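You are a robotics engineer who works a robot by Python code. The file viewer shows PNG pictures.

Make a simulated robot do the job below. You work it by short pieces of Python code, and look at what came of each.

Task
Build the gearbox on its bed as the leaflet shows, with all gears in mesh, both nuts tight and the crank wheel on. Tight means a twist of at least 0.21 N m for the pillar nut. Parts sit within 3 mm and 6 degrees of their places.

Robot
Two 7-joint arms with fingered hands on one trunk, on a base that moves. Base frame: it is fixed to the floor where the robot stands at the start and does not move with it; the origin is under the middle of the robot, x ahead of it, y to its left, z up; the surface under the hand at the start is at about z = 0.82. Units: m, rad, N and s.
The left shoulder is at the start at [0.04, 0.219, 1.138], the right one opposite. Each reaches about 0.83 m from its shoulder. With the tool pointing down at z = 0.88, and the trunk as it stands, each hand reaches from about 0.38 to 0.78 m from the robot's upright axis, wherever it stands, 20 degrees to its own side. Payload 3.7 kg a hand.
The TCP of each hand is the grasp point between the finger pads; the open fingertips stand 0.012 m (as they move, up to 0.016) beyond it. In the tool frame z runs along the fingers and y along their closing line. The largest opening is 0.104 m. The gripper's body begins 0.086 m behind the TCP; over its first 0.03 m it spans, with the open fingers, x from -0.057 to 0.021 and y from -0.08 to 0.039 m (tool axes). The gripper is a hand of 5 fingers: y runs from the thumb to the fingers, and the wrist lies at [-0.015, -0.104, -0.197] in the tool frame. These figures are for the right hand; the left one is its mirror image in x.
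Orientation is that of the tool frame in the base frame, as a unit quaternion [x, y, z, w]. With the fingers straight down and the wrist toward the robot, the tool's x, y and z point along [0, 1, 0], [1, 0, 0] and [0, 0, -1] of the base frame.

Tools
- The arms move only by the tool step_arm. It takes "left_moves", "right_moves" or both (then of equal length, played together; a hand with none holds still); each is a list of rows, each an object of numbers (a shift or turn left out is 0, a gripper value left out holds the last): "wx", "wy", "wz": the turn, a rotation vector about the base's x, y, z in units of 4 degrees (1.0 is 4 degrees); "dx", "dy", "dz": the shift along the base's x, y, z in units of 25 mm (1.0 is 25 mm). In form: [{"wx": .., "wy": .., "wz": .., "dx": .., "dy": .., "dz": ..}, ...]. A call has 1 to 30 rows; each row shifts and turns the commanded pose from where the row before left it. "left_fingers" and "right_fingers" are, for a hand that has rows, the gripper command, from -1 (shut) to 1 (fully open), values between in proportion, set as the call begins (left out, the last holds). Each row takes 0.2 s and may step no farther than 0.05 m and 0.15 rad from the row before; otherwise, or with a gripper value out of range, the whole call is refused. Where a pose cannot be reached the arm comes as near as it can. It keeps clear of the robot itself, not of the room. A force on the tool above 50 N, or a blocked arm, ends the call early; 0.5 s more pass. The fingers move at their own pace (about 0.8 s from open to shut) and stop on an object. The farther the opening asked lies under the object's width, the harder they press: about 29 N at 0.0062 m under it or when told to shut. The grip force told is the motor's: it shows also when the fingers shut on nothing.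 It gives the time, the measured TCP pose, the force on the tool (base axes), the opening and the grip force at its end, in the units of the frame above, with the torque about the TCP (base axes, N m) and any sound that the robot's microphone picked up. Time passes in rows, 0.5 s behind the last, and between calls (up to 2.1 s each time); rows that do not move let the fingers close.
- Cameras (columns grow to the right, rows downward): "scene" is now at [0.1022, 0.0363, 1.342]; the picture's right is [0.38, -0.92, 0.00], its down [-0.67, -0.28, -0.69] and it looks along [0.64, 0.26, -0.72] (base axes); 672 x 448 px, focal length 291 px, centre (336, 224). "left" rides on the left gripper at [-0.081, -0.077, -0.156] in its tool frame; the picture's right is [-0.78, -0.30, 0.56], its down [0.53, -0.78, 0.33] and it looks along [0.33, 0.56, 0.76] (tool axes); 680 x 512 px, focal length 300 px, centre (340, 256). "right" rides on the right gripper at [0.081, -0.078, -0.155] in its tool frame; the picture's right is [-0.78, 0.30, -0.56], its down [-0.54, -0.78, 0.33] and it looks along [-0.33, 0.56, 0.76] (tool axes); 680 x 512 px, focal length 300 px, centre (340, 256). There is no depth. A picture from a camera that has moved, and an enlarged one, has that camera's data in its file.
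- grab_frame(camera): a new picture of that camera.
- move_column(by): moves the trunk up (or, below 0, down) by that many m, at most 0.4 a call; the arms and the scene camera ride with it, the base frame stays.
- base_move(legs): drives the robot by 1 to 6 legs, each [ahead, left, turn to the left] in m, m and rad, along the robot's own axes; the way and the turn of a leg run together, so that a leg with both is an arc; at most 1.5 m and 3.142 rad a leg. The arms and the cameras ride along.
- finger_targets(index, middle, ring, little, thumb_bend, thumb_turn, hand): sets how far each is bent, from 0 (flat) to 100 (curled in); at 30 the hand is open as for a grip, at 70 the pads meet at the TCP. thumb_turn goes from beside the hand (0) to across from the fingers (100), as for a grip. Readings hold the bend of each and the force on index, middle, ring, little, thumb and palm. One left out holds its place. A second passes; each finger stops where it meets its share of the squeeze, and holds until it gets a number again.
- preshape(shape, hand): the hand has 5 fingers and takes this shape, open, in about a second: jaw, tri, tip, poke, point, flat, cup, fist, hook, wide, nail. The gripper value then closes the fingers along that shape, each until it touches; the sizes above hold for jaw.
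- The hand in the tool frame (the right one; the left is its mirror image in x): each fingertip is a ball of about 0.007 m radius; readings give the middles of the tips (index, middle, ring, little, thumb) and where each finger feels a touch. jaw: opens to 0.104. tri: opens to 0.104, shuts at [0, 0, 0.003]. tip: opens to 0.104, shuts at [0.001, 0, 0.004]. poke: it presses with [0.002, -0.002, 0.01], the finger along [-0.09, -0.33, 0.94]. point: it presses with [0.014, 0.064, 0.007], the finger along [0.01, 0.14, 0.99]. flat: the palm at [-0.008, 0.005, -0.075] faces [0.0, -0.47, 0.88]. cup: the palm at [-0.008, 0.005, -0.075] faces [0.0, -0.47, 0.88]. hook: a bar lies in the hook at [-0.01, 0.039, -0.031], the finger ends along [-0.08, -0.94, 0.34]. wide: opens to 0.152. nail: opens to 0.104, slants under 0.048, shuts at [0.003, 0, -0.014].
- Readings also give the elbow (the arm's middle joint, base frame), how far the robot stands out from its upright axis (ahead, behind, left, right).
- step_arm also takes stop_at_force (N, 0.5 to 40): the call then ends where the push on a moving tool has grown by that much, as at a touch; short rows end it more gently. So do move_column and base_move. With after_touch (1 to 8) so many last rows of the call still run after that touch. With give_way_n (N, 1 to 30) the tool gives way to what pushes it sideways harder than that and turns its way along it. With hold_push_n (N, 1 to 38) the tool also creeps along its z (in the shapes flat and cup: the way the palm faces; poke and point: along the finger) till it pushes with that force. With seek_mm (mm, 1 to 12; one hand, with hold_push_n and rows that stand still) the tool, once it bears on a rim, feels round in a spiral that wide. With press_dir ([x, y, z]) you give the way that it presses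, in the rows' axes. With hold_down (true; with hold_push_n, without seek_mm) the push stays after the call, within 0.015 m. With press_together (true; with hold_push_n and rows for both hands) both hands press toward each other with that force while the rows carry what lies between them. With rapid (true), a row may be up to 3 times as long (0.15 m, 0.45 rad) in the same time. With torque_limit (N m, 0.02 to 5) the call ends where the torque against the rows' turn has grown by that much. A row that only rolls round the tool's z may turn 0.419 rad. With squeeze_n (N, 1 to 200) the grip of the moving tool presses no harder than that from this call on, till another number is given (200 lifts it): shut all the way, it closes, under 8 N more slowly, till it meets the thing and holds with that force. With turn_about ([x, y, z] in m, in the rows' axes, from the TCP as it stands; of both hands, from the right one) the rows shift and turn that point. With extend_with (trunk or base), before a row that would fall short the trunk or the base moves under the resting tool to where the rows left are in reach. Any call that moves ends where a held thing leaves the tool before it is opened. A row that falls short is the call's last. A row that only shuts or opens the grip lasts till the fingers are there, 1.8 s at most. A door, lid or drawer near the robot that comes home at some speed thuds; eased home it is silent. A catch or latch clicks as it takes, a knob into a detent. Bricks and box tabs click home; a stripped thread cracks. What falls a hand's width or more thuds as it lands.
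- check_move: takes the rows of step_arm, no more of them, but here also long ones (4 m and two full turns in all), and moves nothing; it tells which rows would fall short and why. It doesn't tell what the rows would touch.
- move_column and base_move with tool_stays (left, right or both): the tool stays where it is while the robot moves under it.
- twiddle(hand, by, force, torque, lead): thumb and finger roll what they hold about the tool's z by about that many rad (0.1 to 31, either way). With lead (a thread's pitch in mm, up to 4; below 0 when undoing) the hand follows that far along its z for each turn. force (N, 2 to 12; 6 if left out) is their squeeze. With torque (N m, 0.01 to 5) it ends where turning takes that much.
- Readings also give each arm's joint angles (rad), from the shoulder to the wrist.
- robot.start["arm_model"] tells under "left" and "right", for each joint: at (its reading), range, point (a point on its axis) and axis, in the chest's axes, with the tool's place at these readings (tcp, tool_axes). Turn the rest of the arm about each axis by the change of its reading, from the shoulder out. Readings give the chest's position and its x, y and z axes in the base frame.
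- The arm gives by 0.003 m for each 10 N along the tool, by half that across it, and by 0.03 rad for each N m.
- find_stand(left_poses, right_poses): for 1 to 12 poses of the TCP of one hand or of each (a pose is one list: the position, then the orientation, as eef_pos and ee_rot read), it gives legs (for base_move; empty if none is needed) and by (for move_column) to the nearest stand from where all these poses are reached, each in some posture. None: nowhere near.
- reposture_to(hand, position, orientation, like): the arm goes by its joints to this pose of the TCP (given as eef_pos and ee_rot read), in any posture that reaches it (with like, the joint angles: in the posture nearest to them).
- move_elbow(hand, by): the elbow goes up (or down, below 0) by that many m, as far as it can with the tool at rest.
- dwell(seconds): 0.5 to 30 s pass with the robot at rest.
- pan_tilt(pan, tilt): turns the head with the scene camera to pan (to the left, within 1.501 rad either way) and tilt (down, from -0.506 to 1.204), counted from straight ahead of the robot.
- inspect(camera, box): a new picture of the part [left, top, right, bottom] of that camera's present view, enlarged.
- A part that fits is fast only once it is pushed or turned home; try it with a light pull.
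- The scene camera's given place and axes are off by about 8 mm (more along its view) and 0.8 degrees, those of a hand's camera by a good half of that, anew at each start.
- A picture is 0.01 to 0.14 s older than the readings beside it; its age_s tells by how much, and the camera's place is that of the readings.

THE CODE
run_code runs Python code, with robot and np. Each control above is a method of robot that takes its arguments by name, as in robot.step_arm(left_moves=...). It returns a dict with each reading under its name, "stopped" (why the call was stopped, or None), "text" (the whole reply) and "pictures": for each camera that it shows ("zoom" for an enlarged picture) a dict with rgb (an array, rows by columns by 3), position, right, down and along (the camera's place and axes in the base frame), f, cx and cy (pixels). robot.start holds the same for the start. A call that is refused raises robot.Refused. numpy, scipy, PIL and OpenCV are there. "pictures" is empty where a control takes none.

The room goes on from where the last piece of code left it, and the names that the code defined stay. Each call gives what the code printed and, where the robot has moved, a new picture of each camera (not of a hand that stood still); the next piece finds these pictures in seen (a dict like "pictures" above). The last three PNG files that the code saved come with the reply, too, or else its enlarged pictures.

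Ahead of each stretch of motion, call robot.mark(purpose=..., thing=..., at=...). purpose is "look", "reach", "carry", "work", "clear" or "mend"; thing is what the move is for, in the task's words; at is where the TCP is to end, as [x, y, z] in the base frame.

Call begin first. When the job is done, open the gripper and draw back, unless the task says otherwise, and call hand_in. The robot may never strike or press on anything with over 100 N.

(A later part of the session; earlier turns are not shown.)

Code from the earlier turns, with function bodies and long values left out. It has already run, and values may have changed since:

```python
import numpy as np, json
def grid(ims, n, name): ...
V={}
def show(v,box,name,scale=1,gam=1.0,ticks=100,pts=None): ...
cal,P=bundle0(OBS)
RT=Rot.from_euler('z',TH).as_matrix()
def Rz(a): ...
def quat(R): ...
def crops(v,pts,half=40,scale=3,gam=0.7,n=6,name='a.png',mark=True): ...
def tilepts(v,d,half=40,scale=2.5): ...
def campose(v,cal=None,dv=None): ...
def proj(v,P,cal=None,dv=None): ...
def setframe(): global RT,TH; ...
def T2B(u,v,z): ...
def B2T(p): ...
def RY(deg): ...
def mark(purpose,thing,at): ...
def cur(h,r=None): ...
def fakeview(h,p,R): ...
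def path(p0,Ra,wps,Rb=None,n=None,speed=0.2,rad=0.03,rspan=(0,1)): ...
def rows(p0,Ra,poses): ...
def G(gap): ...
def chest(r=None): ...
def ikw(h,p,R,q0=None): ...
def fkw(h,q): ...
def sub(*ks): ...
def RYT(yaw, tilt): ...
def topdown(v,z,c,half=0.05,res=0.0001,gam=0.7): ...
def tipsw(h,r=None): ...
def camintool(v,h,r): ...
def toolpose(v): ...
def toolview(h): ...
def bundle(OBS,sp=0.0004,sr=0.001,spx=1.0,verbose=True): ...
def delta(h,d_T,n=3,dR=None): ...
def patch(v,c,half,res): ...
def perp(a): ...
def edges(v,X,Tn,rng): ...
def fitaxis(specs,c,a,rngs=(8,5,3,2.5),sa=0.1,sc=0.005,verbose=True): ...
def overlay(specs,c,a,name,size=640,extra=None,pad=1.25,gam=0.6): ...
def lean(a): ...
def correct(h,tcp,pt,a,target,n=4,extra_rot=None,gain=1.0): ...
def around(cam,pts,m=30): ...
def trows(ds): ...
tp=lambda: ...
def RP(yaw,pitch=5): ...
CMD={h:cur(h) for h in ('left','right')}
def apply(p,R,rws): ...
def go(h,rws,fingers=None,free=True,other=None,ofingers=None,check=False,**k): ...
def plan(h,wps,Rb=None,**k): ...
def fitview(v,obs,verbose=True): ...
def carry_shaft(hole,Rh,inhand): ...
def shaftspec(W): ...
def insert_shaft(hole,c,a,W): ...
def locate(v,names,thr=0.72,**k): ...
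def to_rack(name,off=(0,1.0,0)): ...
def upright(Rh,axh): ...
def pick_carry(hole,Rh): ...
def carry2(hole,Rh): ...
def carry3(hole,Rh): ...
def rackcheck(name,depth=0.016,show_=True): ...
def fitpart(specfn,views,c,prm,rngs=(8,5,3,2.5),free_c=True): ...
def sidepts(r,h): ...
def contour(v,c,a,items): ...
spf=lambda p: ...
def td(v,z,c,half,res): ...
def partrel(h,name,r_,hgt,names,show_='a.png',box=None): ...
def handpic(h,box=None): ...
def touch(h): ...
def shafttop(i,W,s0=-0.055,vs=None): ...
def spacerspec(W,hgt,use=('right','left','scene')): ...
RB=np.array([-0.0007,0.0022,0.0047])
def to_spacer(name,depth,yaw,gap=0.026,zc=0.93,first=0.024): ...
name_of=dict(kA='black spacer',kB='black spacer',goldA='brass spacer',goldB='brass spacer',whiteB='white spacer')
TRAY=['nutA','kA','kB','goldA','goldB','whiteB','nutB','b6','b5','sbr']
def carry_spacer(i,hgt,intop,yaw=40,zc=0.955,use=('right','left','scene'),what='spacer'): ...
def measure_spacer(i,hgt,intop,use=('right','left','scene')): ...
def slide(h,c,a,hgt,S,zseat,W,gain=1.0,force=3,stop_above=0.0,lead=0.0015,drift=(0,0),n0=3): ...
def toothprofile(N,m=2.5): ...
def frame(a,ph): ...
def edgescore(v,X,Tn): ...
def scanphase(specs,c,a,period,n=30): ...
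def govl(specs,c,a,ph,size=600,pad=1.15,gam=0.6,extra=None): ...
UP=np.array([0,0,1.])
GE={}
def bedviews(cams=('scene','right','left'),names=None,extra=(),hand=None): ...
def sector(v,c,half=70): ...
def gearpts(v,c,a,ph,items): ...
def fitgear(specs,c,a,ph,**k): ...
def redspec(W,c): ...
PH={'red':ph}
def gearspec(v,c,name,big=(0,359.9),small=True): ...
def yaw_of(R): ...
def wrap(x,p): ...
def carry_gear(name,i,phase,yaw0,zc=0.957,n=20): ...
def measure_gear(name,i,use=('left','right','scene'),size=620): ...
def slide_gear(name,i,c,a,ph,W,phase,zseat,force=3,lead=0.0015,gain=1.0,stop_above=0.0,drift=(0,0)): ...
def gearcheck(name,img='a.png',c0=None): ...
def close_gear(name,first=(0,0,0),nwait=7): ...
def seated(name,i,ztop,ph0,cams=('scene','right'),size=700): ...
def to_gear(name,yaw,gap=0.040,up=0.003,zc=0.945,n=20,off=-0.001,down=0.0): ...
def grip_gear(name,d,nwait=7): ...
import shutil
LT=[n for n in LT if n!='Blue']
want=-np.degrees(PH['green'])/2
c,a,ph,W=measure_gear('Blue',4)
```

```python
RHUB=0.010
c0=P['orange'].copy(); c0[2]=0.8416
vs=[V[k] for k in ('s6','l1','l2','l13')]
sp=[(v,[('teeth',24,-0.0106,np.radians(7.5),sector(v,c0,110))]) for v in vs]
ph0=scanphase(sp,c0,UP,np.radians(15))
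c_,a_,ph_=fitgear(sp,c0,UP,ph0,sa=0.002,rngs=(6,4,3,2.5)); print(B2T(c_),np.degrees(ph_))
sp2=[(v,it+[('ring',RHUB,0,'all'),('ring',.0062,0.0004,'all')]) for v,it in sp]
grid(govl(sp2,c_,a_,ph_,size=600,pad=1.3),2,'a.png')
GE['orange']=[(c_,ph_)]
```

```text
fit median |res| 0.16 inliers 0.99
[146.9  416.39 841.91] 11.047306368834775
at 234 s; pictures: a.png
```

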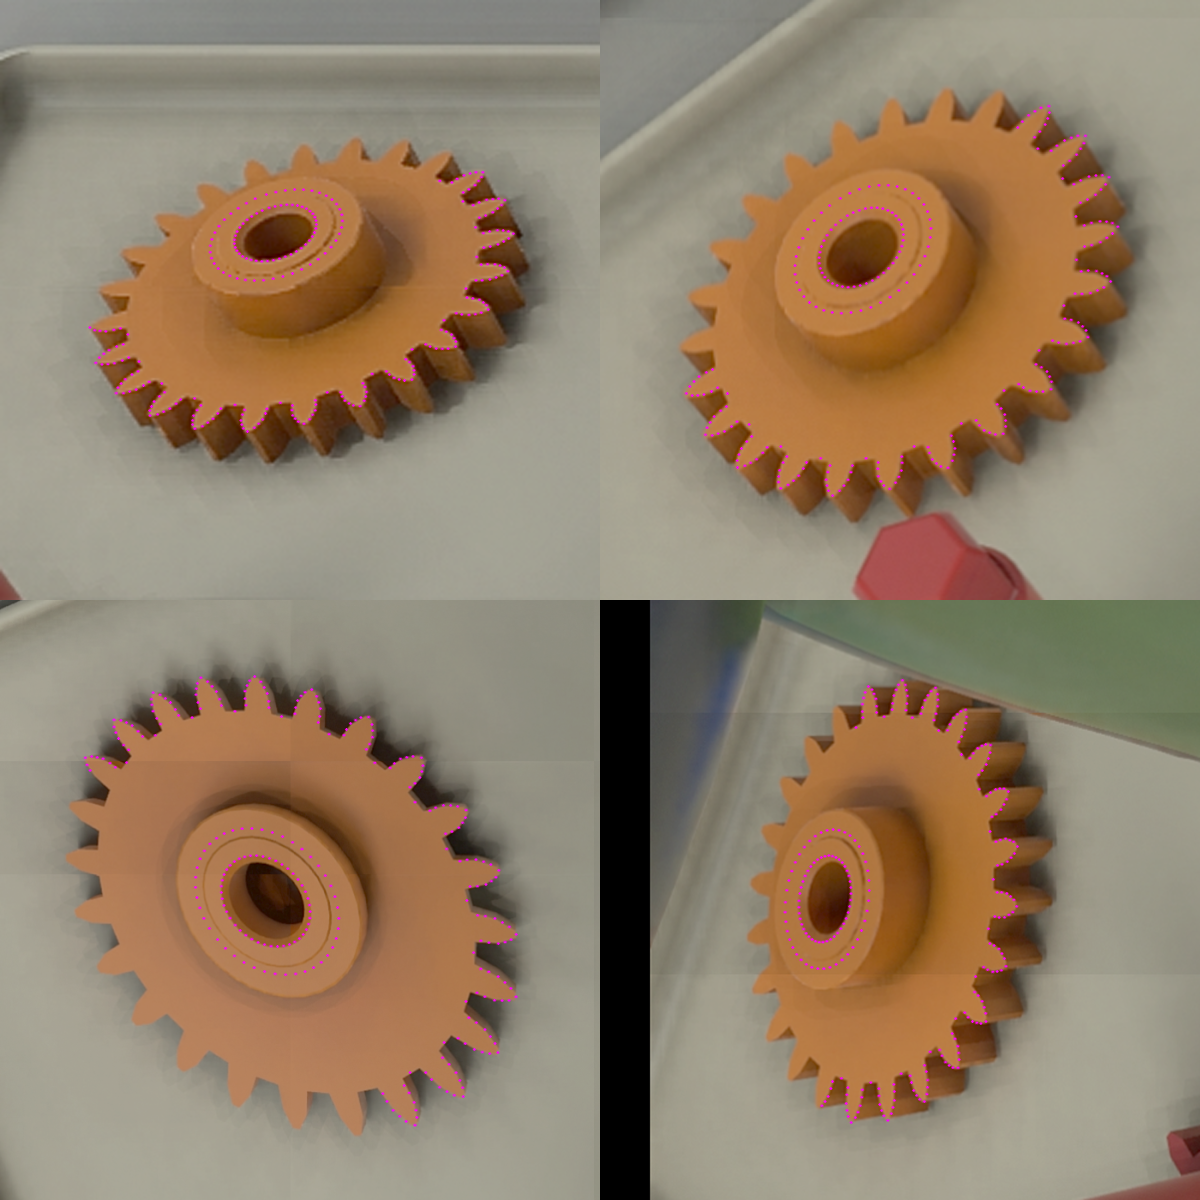

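```python
RHUB=0.0128
mark('carry','blue gear down shaft 4',CMD['left'][0]+RT@np.array([1.1,1.0,0])/1000)
r=go('left',trows([(1.1,1.0,0)]),free=False)
to_gear('orange',-46.7,gap=0.034,off=-0.0005)
d=gearcheck('orange')
```

```text
t 234.8 stopped: None
  left [0.4733 0.1928 0.8826] [ 0.845  0.535 -0.003  0.005] F [-0.7, -0.7, 0.2] T [-0.02, -0.03, 0.01] gap 0.0242 gf 7.0 ff [4.3, 3.2, 0.0, 0.0, 7.4, 0.0]
   ['left_touch: [[-0.0075, 0.0147, 0.0056], [0.0064, 0.0143, 0.0034], -, -, [0.0001, -0.0176, 0.0033]]', "left joints allow a turn about the tool's z of: [2.618, -2.443]"]
   meas-cmd [0.  1.4 0.9] [ 5.  4. -3.]
t 241.0 stopped: None
  left [0.4857 0.6761 0.8504] [ 0.867  0.498  0.001 -0.002] F [-0.1, 0.3, 0.5] T [0.01, -0.03, 0.04] gap 0.0349 gf 0.0 ff [0.0, 0.1, 0.1, 0.0, 0.0, 0.0]
   ["left joints allow a turn about the tool's z of: [0.698, -3.142]"]
   meas-cmd [0.1 0.7 1.5] [ 4. -1.  6.]
   tips [ -9.1  24.1   4.2   9.3  23.8   3.6   0.1 -25.6   2.9] bend [57.0, 57.0, 95.0, 96.0, 57.0, 100.0]
fit median |res| 0.43 inliers 0.79
[146.63 417.2  841.2 ] was [146.9  416.39 841.91] phase 11.065167411977715 corr [-0.1316 -1.4343 -4.7946] tcp [146.76 418.62 850.  ] rel [-1.1004  0.9667  8.7872] yaw -46.44781303161985
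at 241 s; pictures: scene, left, a.png
```

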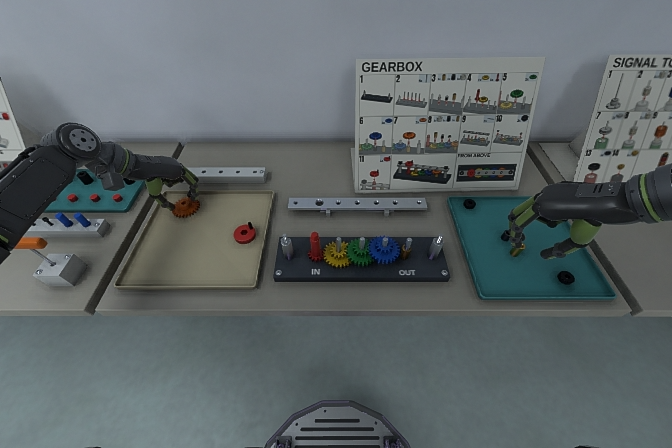

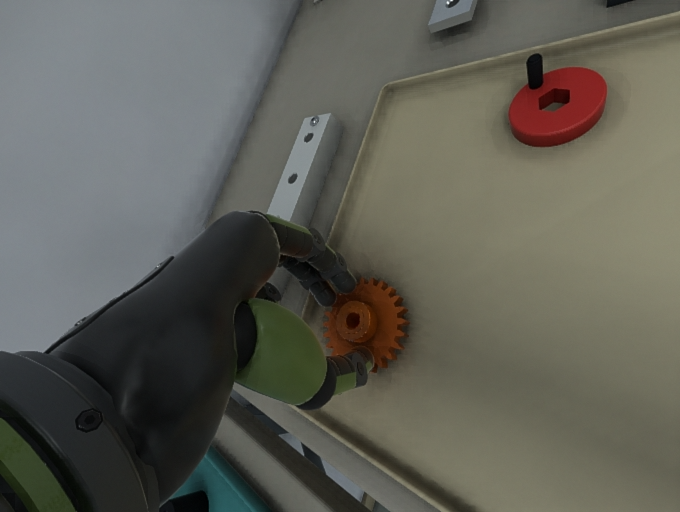

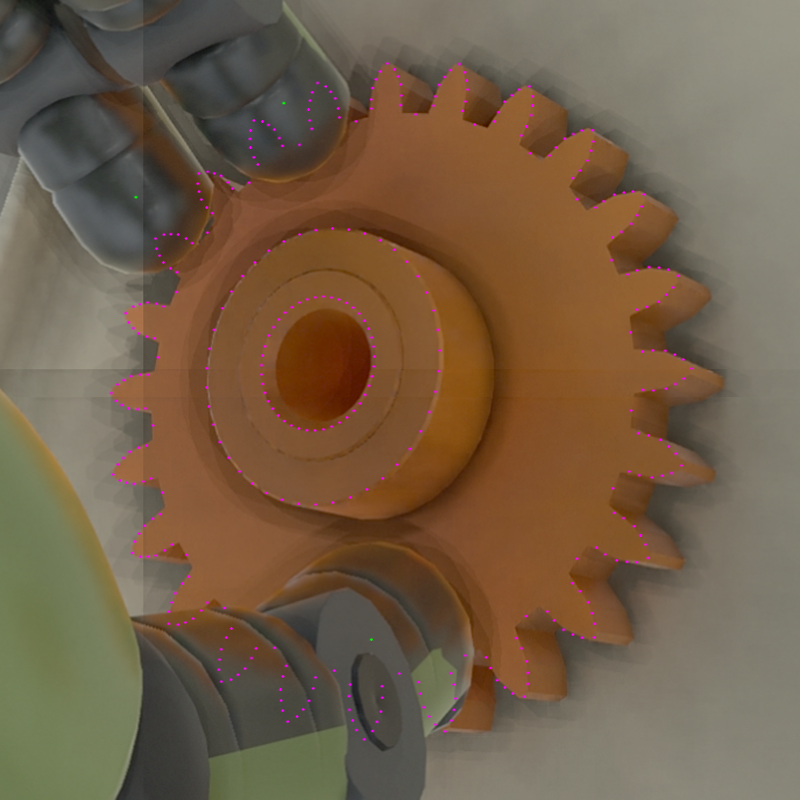

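```python
d=grip_gear('orange',d+[0,0,-0.4])
shutil.copy('a.png','b.png')
_=seated('Blue',4,0.8779,0.5)
```

```text
t 241.8 stopped: None
  left [0.4853 0.6738 0.8437] [ 0.867  0.498  0.001 -0.002] F [-0.8, 0.5, 0.8] T [0.01, 0.03, -0.01] gap 0.0349 gf 0.1 ff [0.1, 0.1, 0.1, 0.1, 0.5, 0.0]
   ['left_touch: [-, -, -, -, [-0.0033, -0.0287, 0.0125]]', "left joints allow a turn about the tool's z of: [0.698, -3.142]"]
   meas-cmd [-0.9 -0.2 -0.6] [ 3. -1.  4.]
   tips [ -9.1  24.1   4.2   9.3  23.8   3.6   0.1 -25.6   2.9] bend [57.0, 57.0, 95.0, 96.0, 57.0, 100.0]
t 243.9 stopped: None
  left [0.4852 0.6737 0.8437] [ 0.867  0.498  0.001 -0.002] F [0.6, -0.5, 0.4] T [0.0, 0.0, -0.02] gap 0.0208 gf 5.9 ff [2.8, 3.3, 0.1, 0.0, 5.7, 0.0]
   ['left_mean force: [-0.14, 0.33, 0.78]', 'left_touch: [[-0.0068, 0.0134, 0.004], [0.0064, 0.0119, 0.0043], -, -, [-0.0007, -0.0133, 0.0034]]', 'right_mean force: [0.0, 0.03, -0.05]', "left joints allow a turn about the tool's z of: [0.698, -3.142]"]
   meas-cmd [-1.  -0.3 -0.6] [ 3. -1.  4.]
   tips [ -8.2  16.9   2.5   8.5  15.9   3.7  -0.8 -18.2   3.1] bend [62.0, 63.0, 100.0, 100.0, 62.0, 100.0]
fit median |res| 0.46 inliers 0.76
[146.69 416.69 842.02] was [146.9  416.39 841.91] phase 8.91129188163507 corr [ 0.2194 -0.836   1.1138] tcp [146.47 417.5  844.91] rel [-0.4154  0.7516  2.8819] yaw -46.33374350717477
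scene dv [ 0.1 -0.   0.3 -0.1  0.1  0. ] {'sfl': 0.1, 'sfr': 0.1, 'tL': 0.8, 'tR': 0.3, 'OUT': 0.1, 'IN': 0.0, 'b0': 0.1, 'b1': 0.2, 'b2': 0.1, 'b3': 0.1, 'b4': 0.1, 'b5': 0.0, 'b6': 0.1}
right dv [-0.1 -0.8  1.8  0.9 -0.8 -0.5] {'sfl': 0.1, 'sfr': 0.2, 'sbr': 0.1, 'tR': 0.2, 'OUT': 0.2, 'IN': 0.2, 'b0': 0.3}
fit median |res| 0.15 inliers 0.98
Blue [ -0.84 -44.79 877.87] [ 0.04 -0.12] phase 0.3650660959860647
at 244 s; pictures: scene, left, b.png, a.png
```

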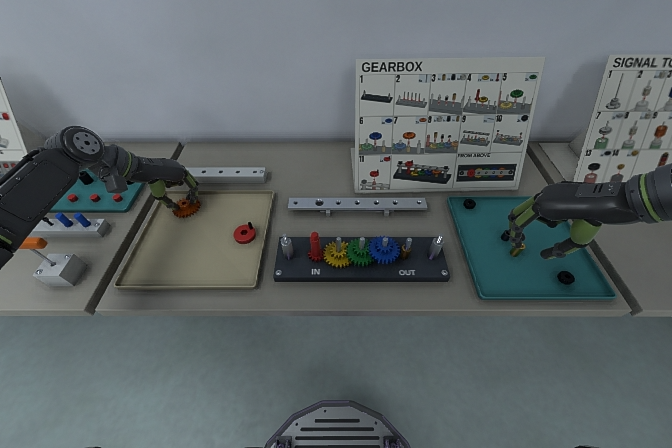

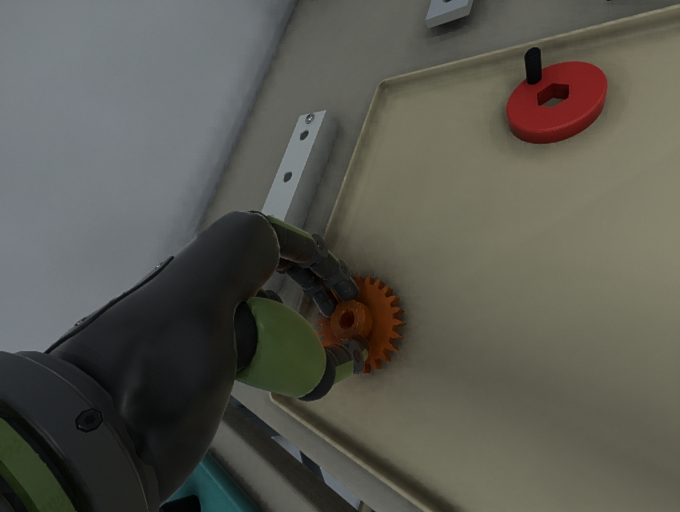

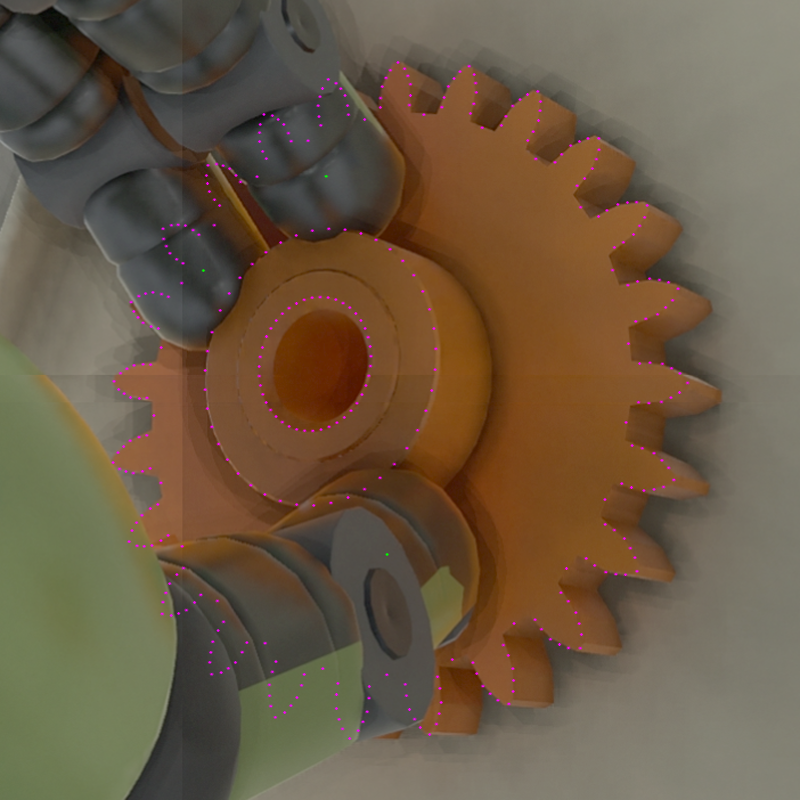

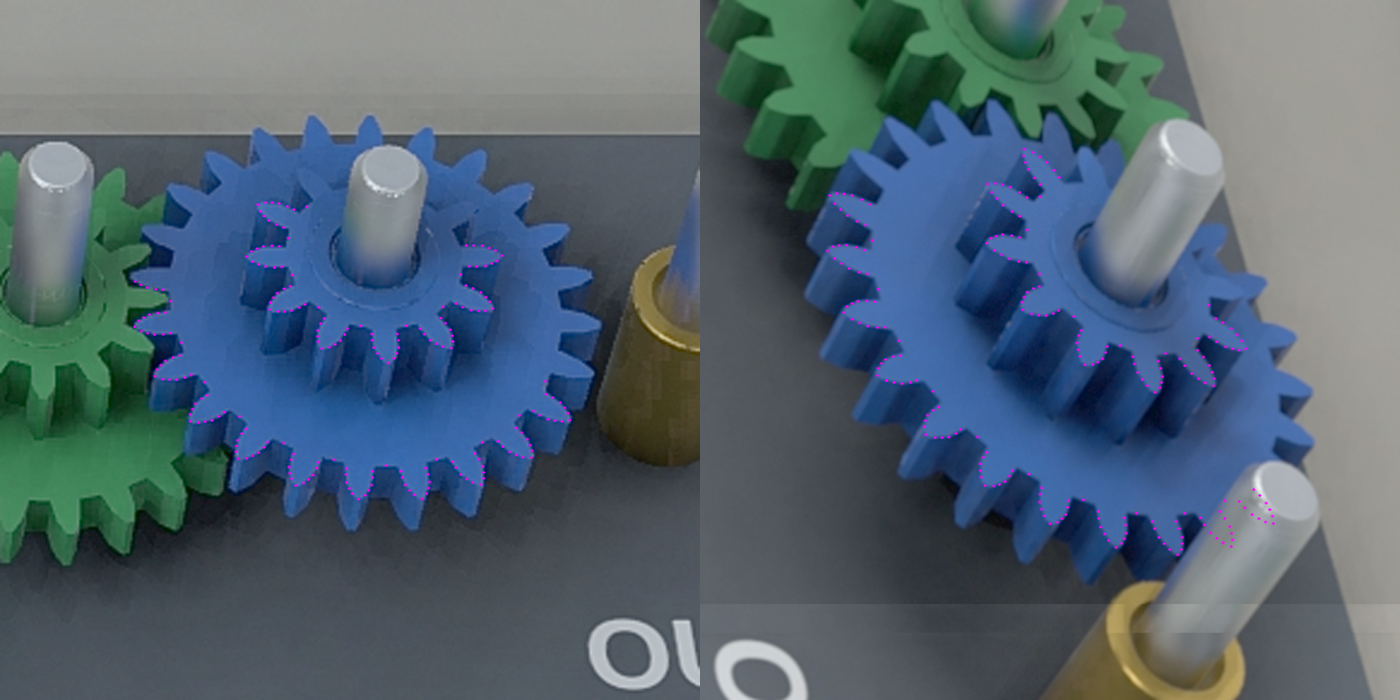

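```python
LT=[n for n in LT if n!='orange']
dl=np.degrees(0.84/46); want=dl-(np.degrees(PH['Blue'])-dl)/2
carry_gear('orange',5,want,-43,n=23)
c,a,ph,W=measure_gear('orange',5); print('want',want)
```

```text
yaw -38.8581623023141 hover [ -0.26 -90.45 927.95]
t 250.0 stopped: None
  left [0.4837 0.149  0.9276] [ 0.834  0.552 -0.002 -0.001] F [-0.2, 0.6, -0.7] T [-0.03, 0.01, -0.01] gap 0.0201 gf 7.0 ff [2.6, 3.0, 0.0, 0.0, 5.3, 0.0]
   ['left_touch: [[-0.0073, 0.0139, 0.0049], [0.0072, 0.0104, 0.0042], -, -, [-0.0015, -0.012, 0.0022]]', "left joints allow a turn about the tool's z of: [2.269, -1.571]"]
   meas-cmd [-0.9  1.7 -0.4] [ 1.  4. -4.]
   tips [ -9.1  17.    3.4   8.8  14.6   4.    0.1 -17.2   3.3] bend [62.0, 64.0, 100.0, 100.0, 63.0, 100.0]
scene dv [-0.  -0.   0.5  0.   0.1 -0. ] {'sfl': 0.1, 'sfr': 0.2, 'tL': 0.6, 'tR': 1.2, 'OUT': 0.2, 'IN': 0.1}
right dv [ 0.1  0.6  0.3 -0.6  0.7 -0.8] {'sfl': 0.0, 'sfr': 0.1, 'sbr': 0.3, 'OUT': 0.1, 'IN': 0.1}
left dv [ 1.2 -0.1 -0.4 -0.9 -0.9  1. ] {'sfr': 0.3, 'OUT': 0.3, 'b0': 0.3, 'b2': 0.2}
fit median |res| 0.42 inliers 0.85
top [  0.14 -91.3  923.75] bottom [ -0.09 -91.49 903.75] lean [0.66 0.53] phase 15.129803911467281 shaft [  0.07 -91.25 898.07] inhand [-0.5001  0.9999  3.3008] yaw -39.044035229078446
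want 1.3868730864957444
at 250 s; pictures: scene, left, a.png
```

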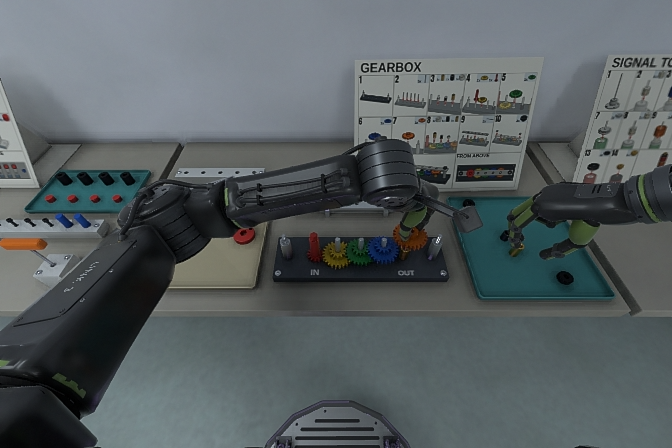

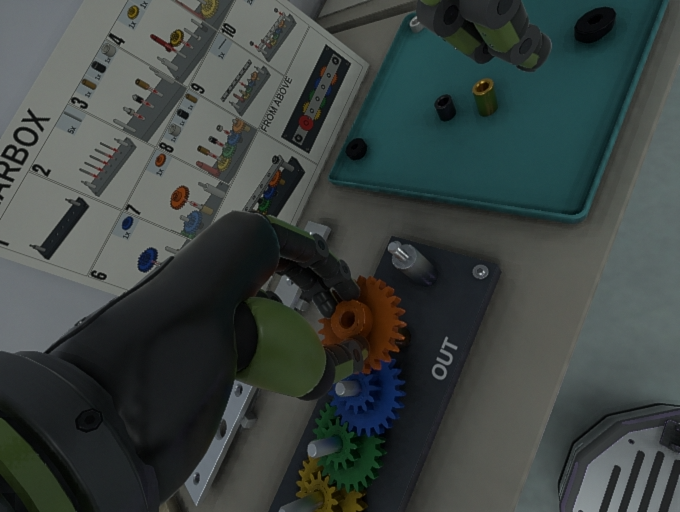

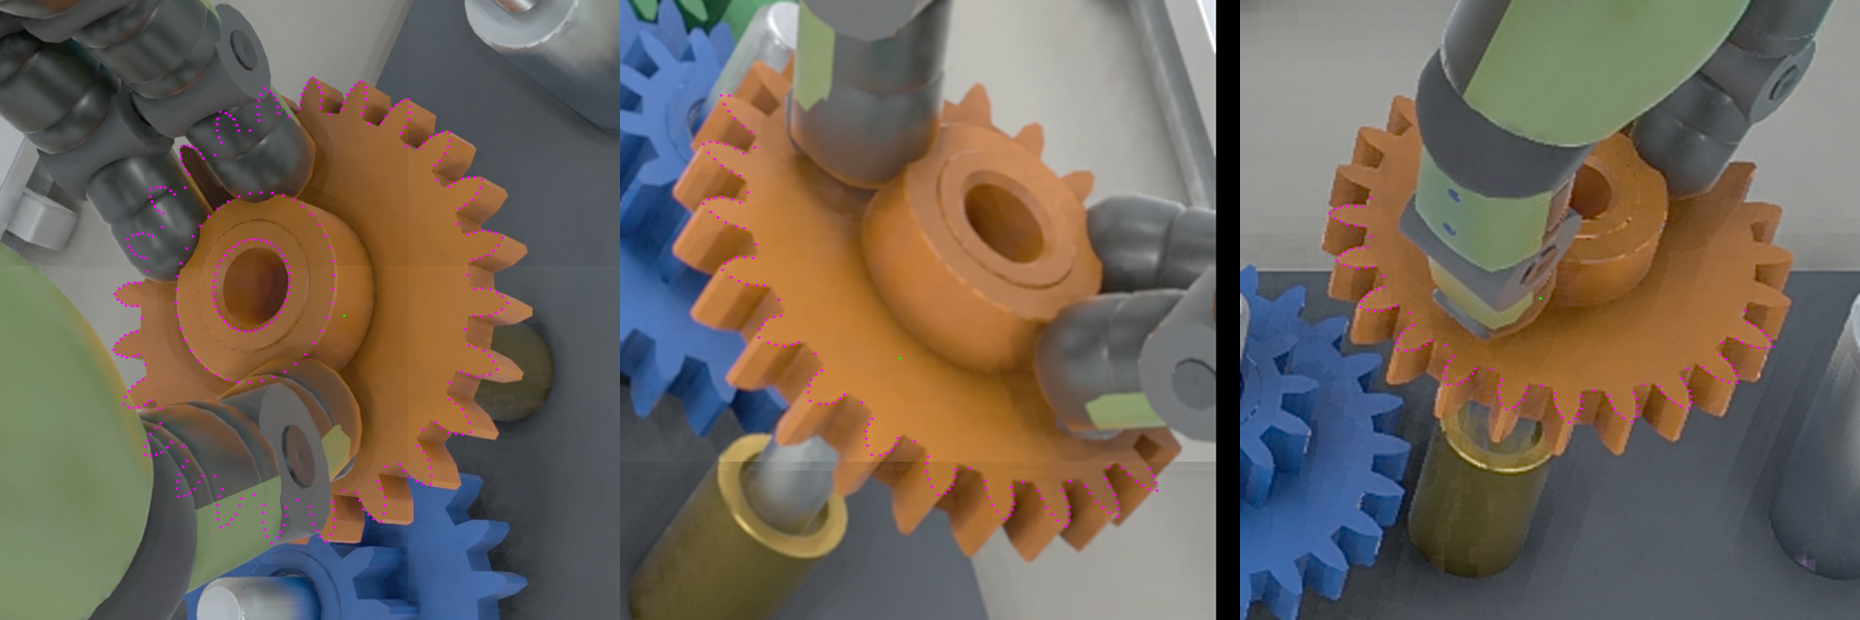

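```python
r=slide_gear('orange',5,c,a,ph,W,want,0.8679,gain=0.5)
c,a,ph,W=measure_gear('orange',5)
```

```text
turn 1.2570691750284624
t 253.0 stopped: None
  left [0.4848 0.1474 0.8914] [ 0.827  0.562  0.002 -0.003] F [1.0, -1.3, 0.2] T [0.0, 0.03, 0.0] gap 0.0201 gf 7.2 ff [3.0, 3.4, 0.0, 0.0, 5.8, 0.0]
   ['left_touch: [[-0.0073, 0.0132, 0.0045], [0.0061, 0.0115, 0.0036], -, -, [-0.0011, -0.0122, 0.0035]]', "left joints allow a turn about the tool's z of: [2.094, -1.571]"]
   meas-cmd [ 0.1 -1.  -0.6] [ 2.  2. -0.]
   tips [ -8.7  17.3   4.1   8.8  14.6   4.   -0.4 -16.9   2.9] bend [62.0, 64.0, 100.0, 100.0, 63.0, 100.0]
[ -0.51 -90.62 891.4 ]
scene dv [ 0.1  0.   0.3 -0.   0.1 -0. ] {'sfl': 0.1, 'sfr': 0.1, 'tL': 0.5, 'OUT': 0.2, 'IN': 0.1}
right dv [-0.1  0.3  0.2 -0.8  0.8 -0.9] {'sfl': 0.1, 'sfr': 0.2, 'sbr': 0.2, 'tR': 0.6, 'OUT': 0.2, 'IN': 0.1}
left dv [-0.1 -0.2 -0.9  0.3 -0.9  0.6] {'sfr': 0.7, 'OUT': 0.8}
fit median |res| 0.51 inliers 0.83
top [ -0.15 -91.59 888.3 ] bottom [ -0.36 -91.63 868.3 ] lean [0.61 0.11] phase 16.27275490994351 shaft [  0.07 -91.25 898.07] inhand [-0.6861  0.8925  2.9326] yaw -37.664839393612496
at 253 s; pictures: scene, left, a.png
```

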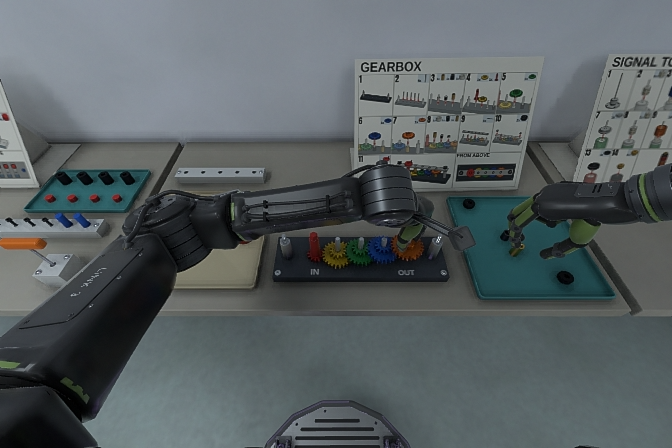

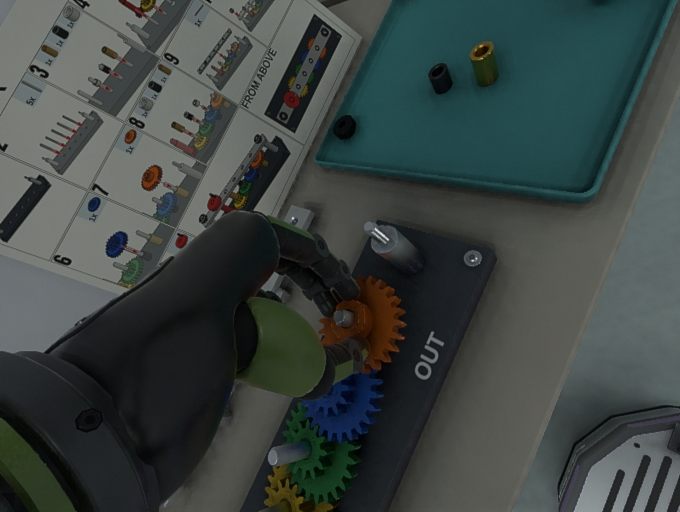

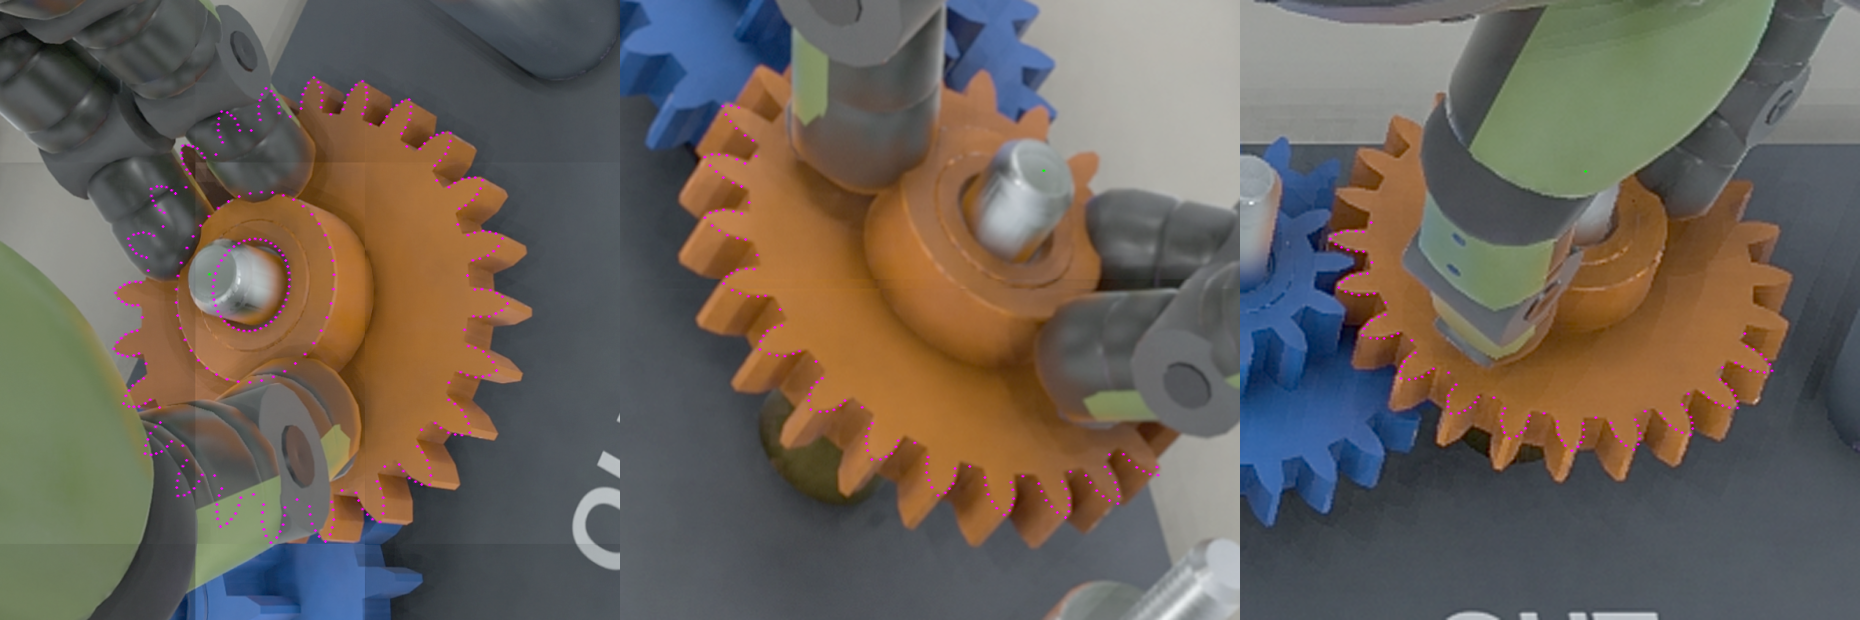

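```python
TRAY=[n for n in TRAY if n!='goldB']
print(name_of)
t,R=CMD['left']; t0=t-[0,0,0.0003]
p1=[(t0,R),(t0,R),(t0+[0,0,0.003],R)]
p2=path(p1[-1][0],R,[np.r_[t[:2],0.96],T2B(-50,270,0.97)],RY(-50),n=17,rad=0.035,rspan=(0.2,0.95))
lr=rows(t,R,p1+p2)
tr,Rr=CMD['right']; Rg=RP(65,2); tg=P['goldA']-[0,0,0.0087]-Rg@RB+[0,0,0.004]
rr=[{}]*4+plan('right',[np.r_[tg[:2],0.915],tg],Rg,n=16,rad=0.04,rspan=(0,0.7))
mark('reach','brass spacer (left hand lets go of the orange gear and draws back)',tg)
r=go('left',lr,fingers=G(0.032),other=rr,ofingers=G(0.028),check=True); touch('right')
c,t,R=partrel('right','goldA',0.009,0.030,TRAY,box=[0,100,460,512])
```

```text
{'kA': 'black spacer', 'kB': 'black spacer', 'goldA': 'brass spacer', 'goldB': 'brass spacer', 'whiteB': 'white spacer'}
t 258.9 stopped: None
  left [0.3373 0.4795 0.9714] [ 0.882  0.471  0.001 -0.001] F [0.2, 0.1, -0.9] T [0.01, 0.01, 0.0] gap 0.0304 gf 0.1 ff [0.1, 0.0, 0.0, 0.0, 0.0, 0.0]
  right [ 0.5676 -0.0836  0.8503] [0.079 0.997 0.019 0.001] F [0.6, -0.6, -0.4] T [0.0, 0.02, 0.0] gap 0.028 gf 0.0 ff [0.0, 0.0, 0.0, 0.0, 0.0, 0.1]
   ["left joints allow a turn about the tool's z of: [3.316, -2.443]", "right joints allow a turn about the tool's z of: [3.491, -2.269]"]
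   meas-cmd [-0.1 -0.6  1.4] [ 2. -2.  2.]
   meas-cmd [-0.1 -1.2 -1.3] [ 3. -0. -3.]
   tips [  9.5  21.4   3.7  -9.7  20.9   3.7   0.3 -21.8   2.8] bend [59.0, 60.0, 95.0, 96.0, 59.0, 100.0]
right dv [-0.2 -0.7  1.4 -0.4  0.1 -2.4] {'b6': 2.0, 'b5': 0.4, 'sbr': 1.2}
part-P [0.5 0.9 0. ] top rel [-0.7  3.9 -2.5] tcp [  15.01 -334.65  849.02]
at 259 s; pictures: scene, right, left, a.png
```

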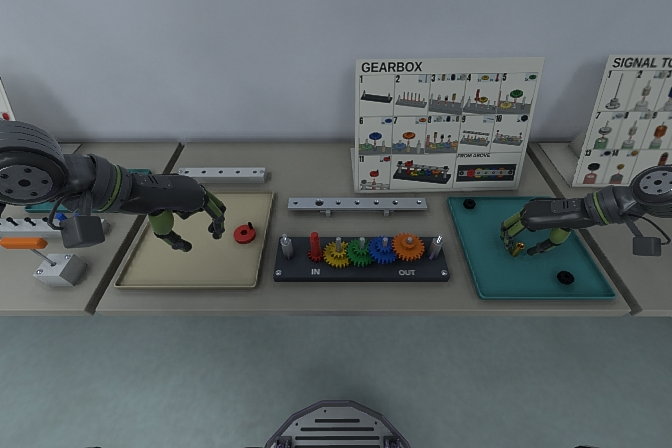

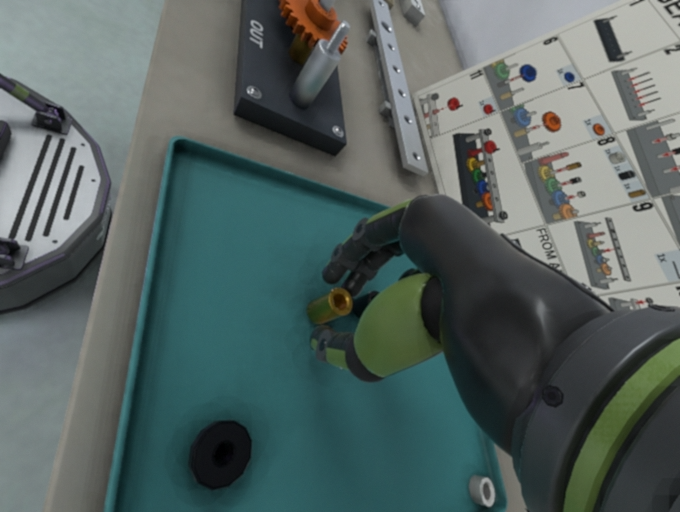

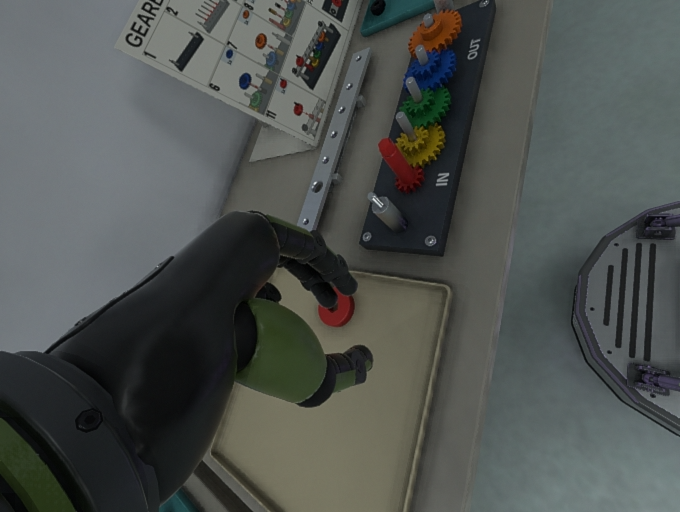

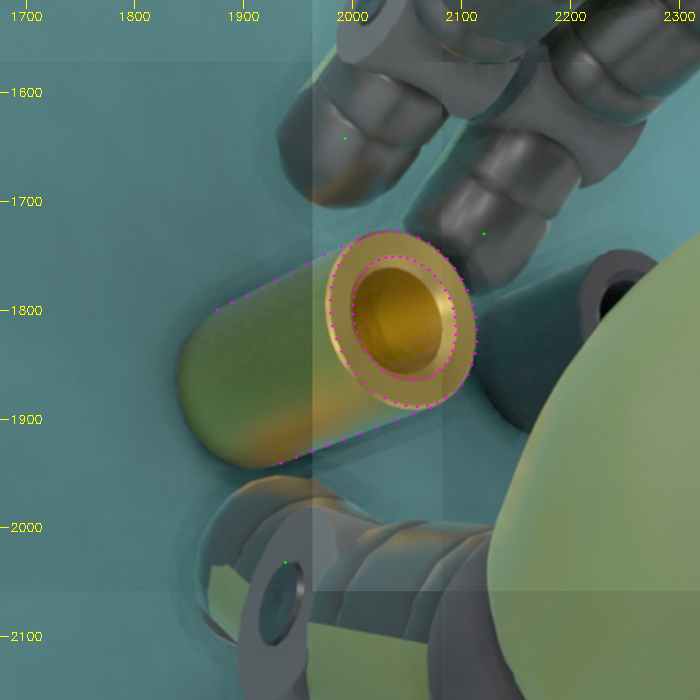

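```python
def grip_spacer(rel,want,nwait=7,sq=7):
    t,R=CMD['right']; d=R@(np.array(rel)-np.array(want))/1000; dT=d@RT*1000; print('move',dT)
    r=go('right',trows([tuple(dT*0.6),tuple(dT*0.4)]),free=False,stop_at_force=3)
    if r['stopped']: raise RuntimeError
    r=go('right',[{}]*nwait,fingers=-1,squeeze_n=sq,free=False); touch('right')
grip_spacer((-1.0,4.2,-1.9),(-1.0,2.2,-4))
c,t,R=partrel('right','goldA',0.009,0.030,TRAY,box=[0,100,460,512])
```

```text
move [ 0.8781  1.8796 -2.0263]
t 259.6 stopped: None
  right [ 0.5691 -0.0817  0.8475] [0.079 0.997 0.019 0.001] F [0.3, 0.4, 1.1] T [-0.01, -0.01, 0.02] gap 0.028 gf 0.0 ff [0.1, 0.0, 0.0, 0.1, 0.0, 0.0]
   ["right joints allow a turn about the tool's z of: [3.491, -2.269]"]
   meas-cmd [ 1.1 -1.2 -1.5] [ 2. -0. -2.]
t 262.9 stopped: None
  right [ 0.5687 -0.0813  0.8472] [0.079 0.997 0.019 0.001] F [0.6, 0.0, 0.1] T [0.03, -0.01, 0.01] gap 0.0117 gf 6.7 ff [2.4, 4.7, 0.0, 0.0, 6.3, 0.0]
   ['left_mean force: [0.02, -0.16, 0.04]', 'right_mean force: [-0.02, 0.08, 0.03]', 'right_touch: [[0.0051, 0.0058, 0.0043], [-0.0068, 0.0069, 0.0038], -, -, [-0.001, -0.0086, 0.0027]]', "right joints allow a turn about the tool's z of: [3.491, -2.269]"]
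   meas-cmd [ 0.8 -0.7 -1.8] [ 2. -0. -2.]
   tips [  8.1  10.8   4.3  -9.   12.6   3.9  -0.3 -14.3   2.9] bend [68.0, 67.0, 100.0, 100.0, 64.0, 100.0]
right dv [-0.  -0.9  1.   0.4  0.4 -1.1] {'b6': 2.2, 'b5': 0.4, 'sbr': 1.1}
part-P [1.1 0.3 0. ] top rel [-2.4  1.4 -4.2] tcp [  15.07 -332.26  847.34]
at 263 s; pictures: scene, right, a.png
```

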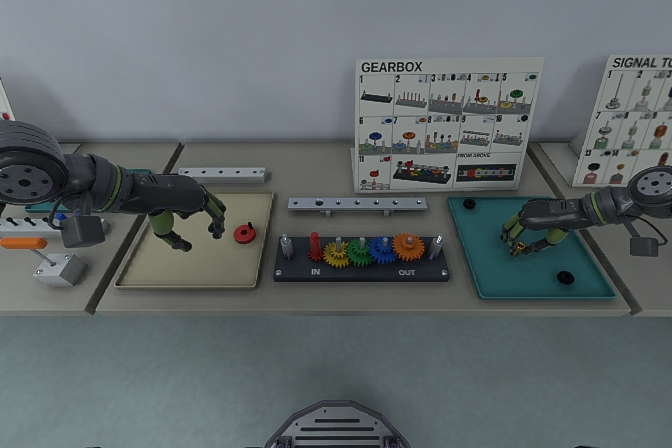

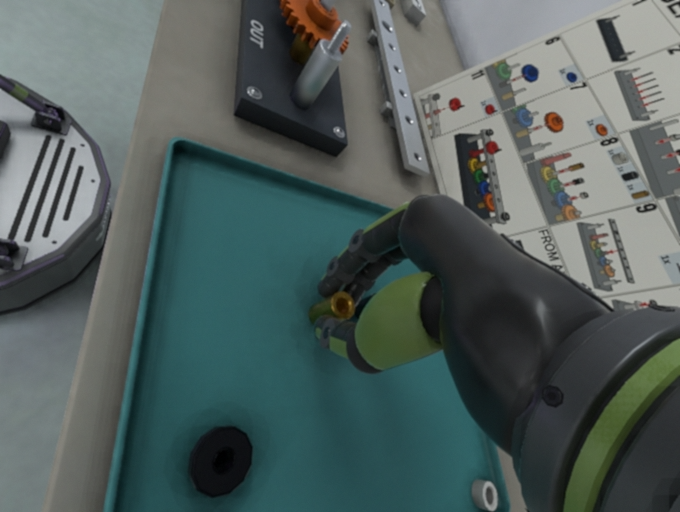

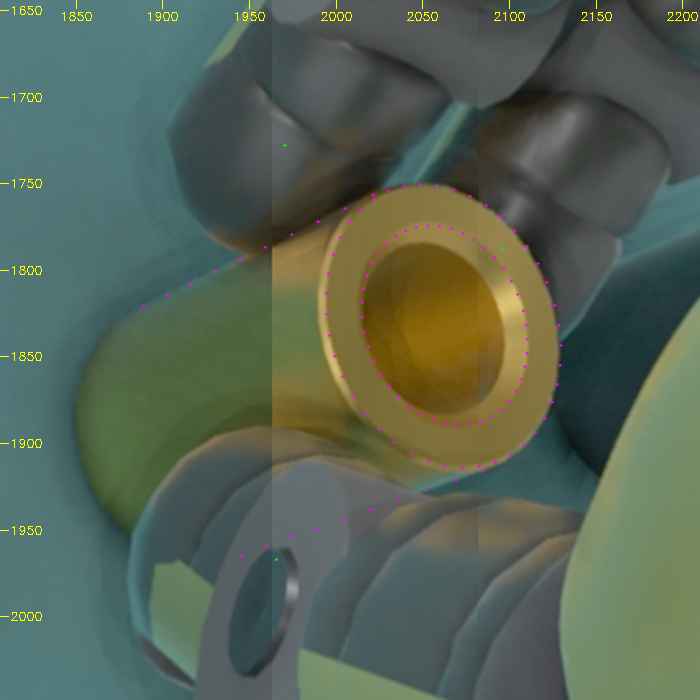

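```python
TRAY=[n for n in TRAY if n!='goldA']
def shafttops(ids=(2,3,4,5),cams=('scene','left'),W=None,upd=True):
    W=W or bedviews(cams=cams); ims=[]
    for i in ids:
        it=[('ring',.0039,0,'all'),('sidef',.005,-0.008,-0.002),('ring',.005,-0.0011,'far')]
        sp=[(W[k],it) for k in cams]
        c,a=fitaxis(sp,P['S%d'%i],UP,rngs=(6,4,3,2),sa=0.01,verbose=False)
        print(i,B2T(c),'was',B2T(P['S%d'%i]))
        if upd: P['S%d'%i]=np.r_[c[:2],0.898]
        for v,it in sp:
            uv=proj(v,contour(v,c,a,it)[0]); m=proj(v,c); ims.append(show(v,[m[0]-45,m[1]-45,m[0]+45,m[1]+45],None,scale=3.5,gam=0.8,ticks=0,pts=[tuple(q) for q in uv]))
    grid(ims,4,'a.png'); return W
W=shafttops(upd=False)
```

```text
scene dv [ 0.1  0.   0.3 -0.   0.1  0. ] {'sfl': 0.0, 'sfr': 0.1, 'tL': 0.3, 'tR': 0.2, 'OUT': 0.1, 'IN': 0.0, 'b0': 0.1, 'b1': 0.2, 'b2': 0.0, 'b3': 0.1, 'b4': 0.1, 'b5': 0.1, 'b6': 0.1}
left dv [-0.3  0.4 -2.  -0.8 -1.1  0.1] {'sfl': 0.1, 'tL': 0.1, 'OUT': 0.2, 'IN': 0.1}
2 [  0.16  45.65 897.8 ] was [  0.04  45.5  897.93]
3 [ -0.18  -0.04 897.81] was [  0.16   0.04 897.92]
4 [ -0.83 -44.35 897.8 ] was [  0.05 -45.73 898.03]
5 [ -0.03 -91.2  897.74] was [  0.07 -91.25 898.07]
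at 263 s; pictures: a.png
```

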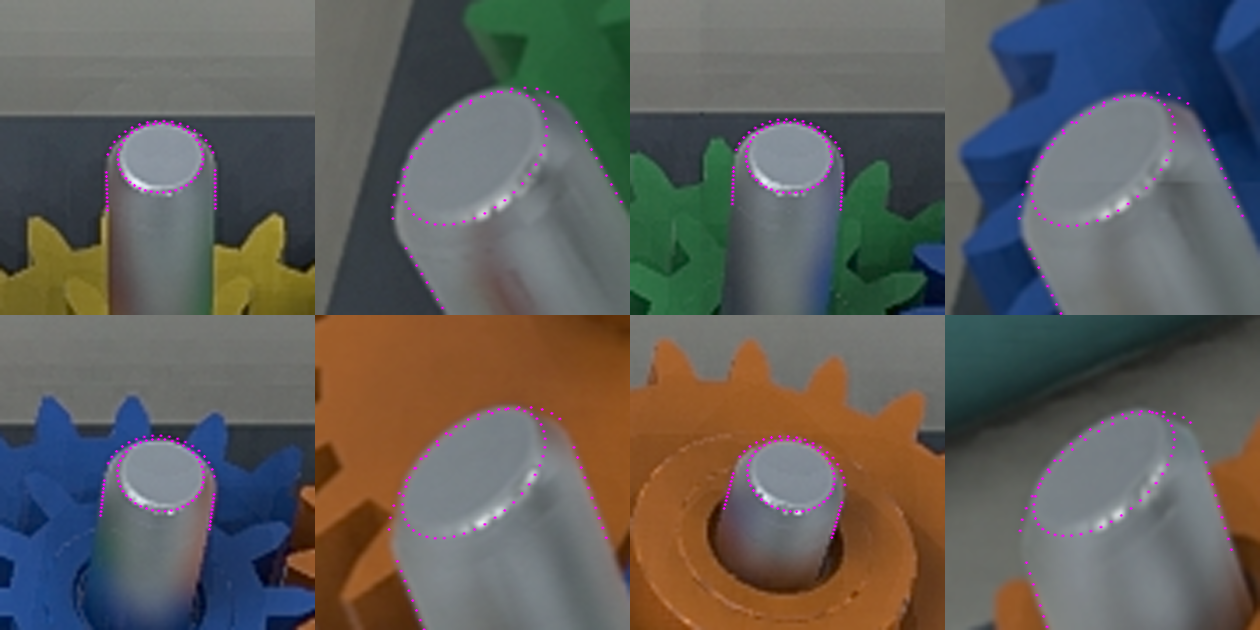

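```python
SN={i:P['S%d'%i].copy() for i in range(1,6)}
intop=np.array([-2.2,1.6,-4.2])/1000
c,a,W=carry_spacer(2,0.030,intop,yaw=30,what='brass spacer')
```

```text
t 268.4 stopped: None
  right [0.444  0.279  0.9281] [0.372 0.928 0.017 0.007] F [0.3, -0.4, 0.2] T [0.03, 0.02, 0.01] gap 0.0123 gf 7.0 ff [1.8, 5.6, 0.0, 0.0, 6.5, 0.0]
   ['right_touch: [[0.0051, 0.0058, 0.0029], [-0.0067, 0.0065, 0.0037], -, -, [-0.0009, -0.0088, 0.0026]]', "right joints allow a turn about the tool's z of: [2.443, -3.84]"]
   meas-cmd [-0.9  0.4 -2.6] [ 1. -2.  4.]
   tips [  7.8  10.2   1.9  -8.6  10.8   4.6  -0.3 -14.3   2.9] bend [68.0, 67.0, 100.0, 100.0, 64.0, 100.0]
scene dv [ 0.1  0.   0.4 -0.   0.1  0. ] {'sfl': 0.1, 'sfr': 0.1, 'tL': 0.4, 'tR': 0.4, 'OUT': 0.0, 'IN': 0.0, 'b0': 0.1}
right dv [ 0.5  1.1  1.  -0.6  0.2  0. ] {'sfl': 0.4, 'sbr': 0.9, 'tL': 2.2, 'IN': 0.8, 'b0': 0.8, 'b5': 1.3}
left dv [ 0.3  0.2 -0.6 -0.3 -0.4  0.5] {'sfl': 0.3, 'tL': 0.5, 'OUT': 0.1, 'IN': 0.1}
fit median |res| 0.36 inliers 0.79
top [ -0.73  46.99 932.99] bottom [ -1.08  47.3  902.99] [ 0.66 -0.59] shaft [  0.04  45.5  897.93] inhand top [-0.0025  0.0014 -0.004 ]
at 268 s; pictures: scene, right, a.png
```

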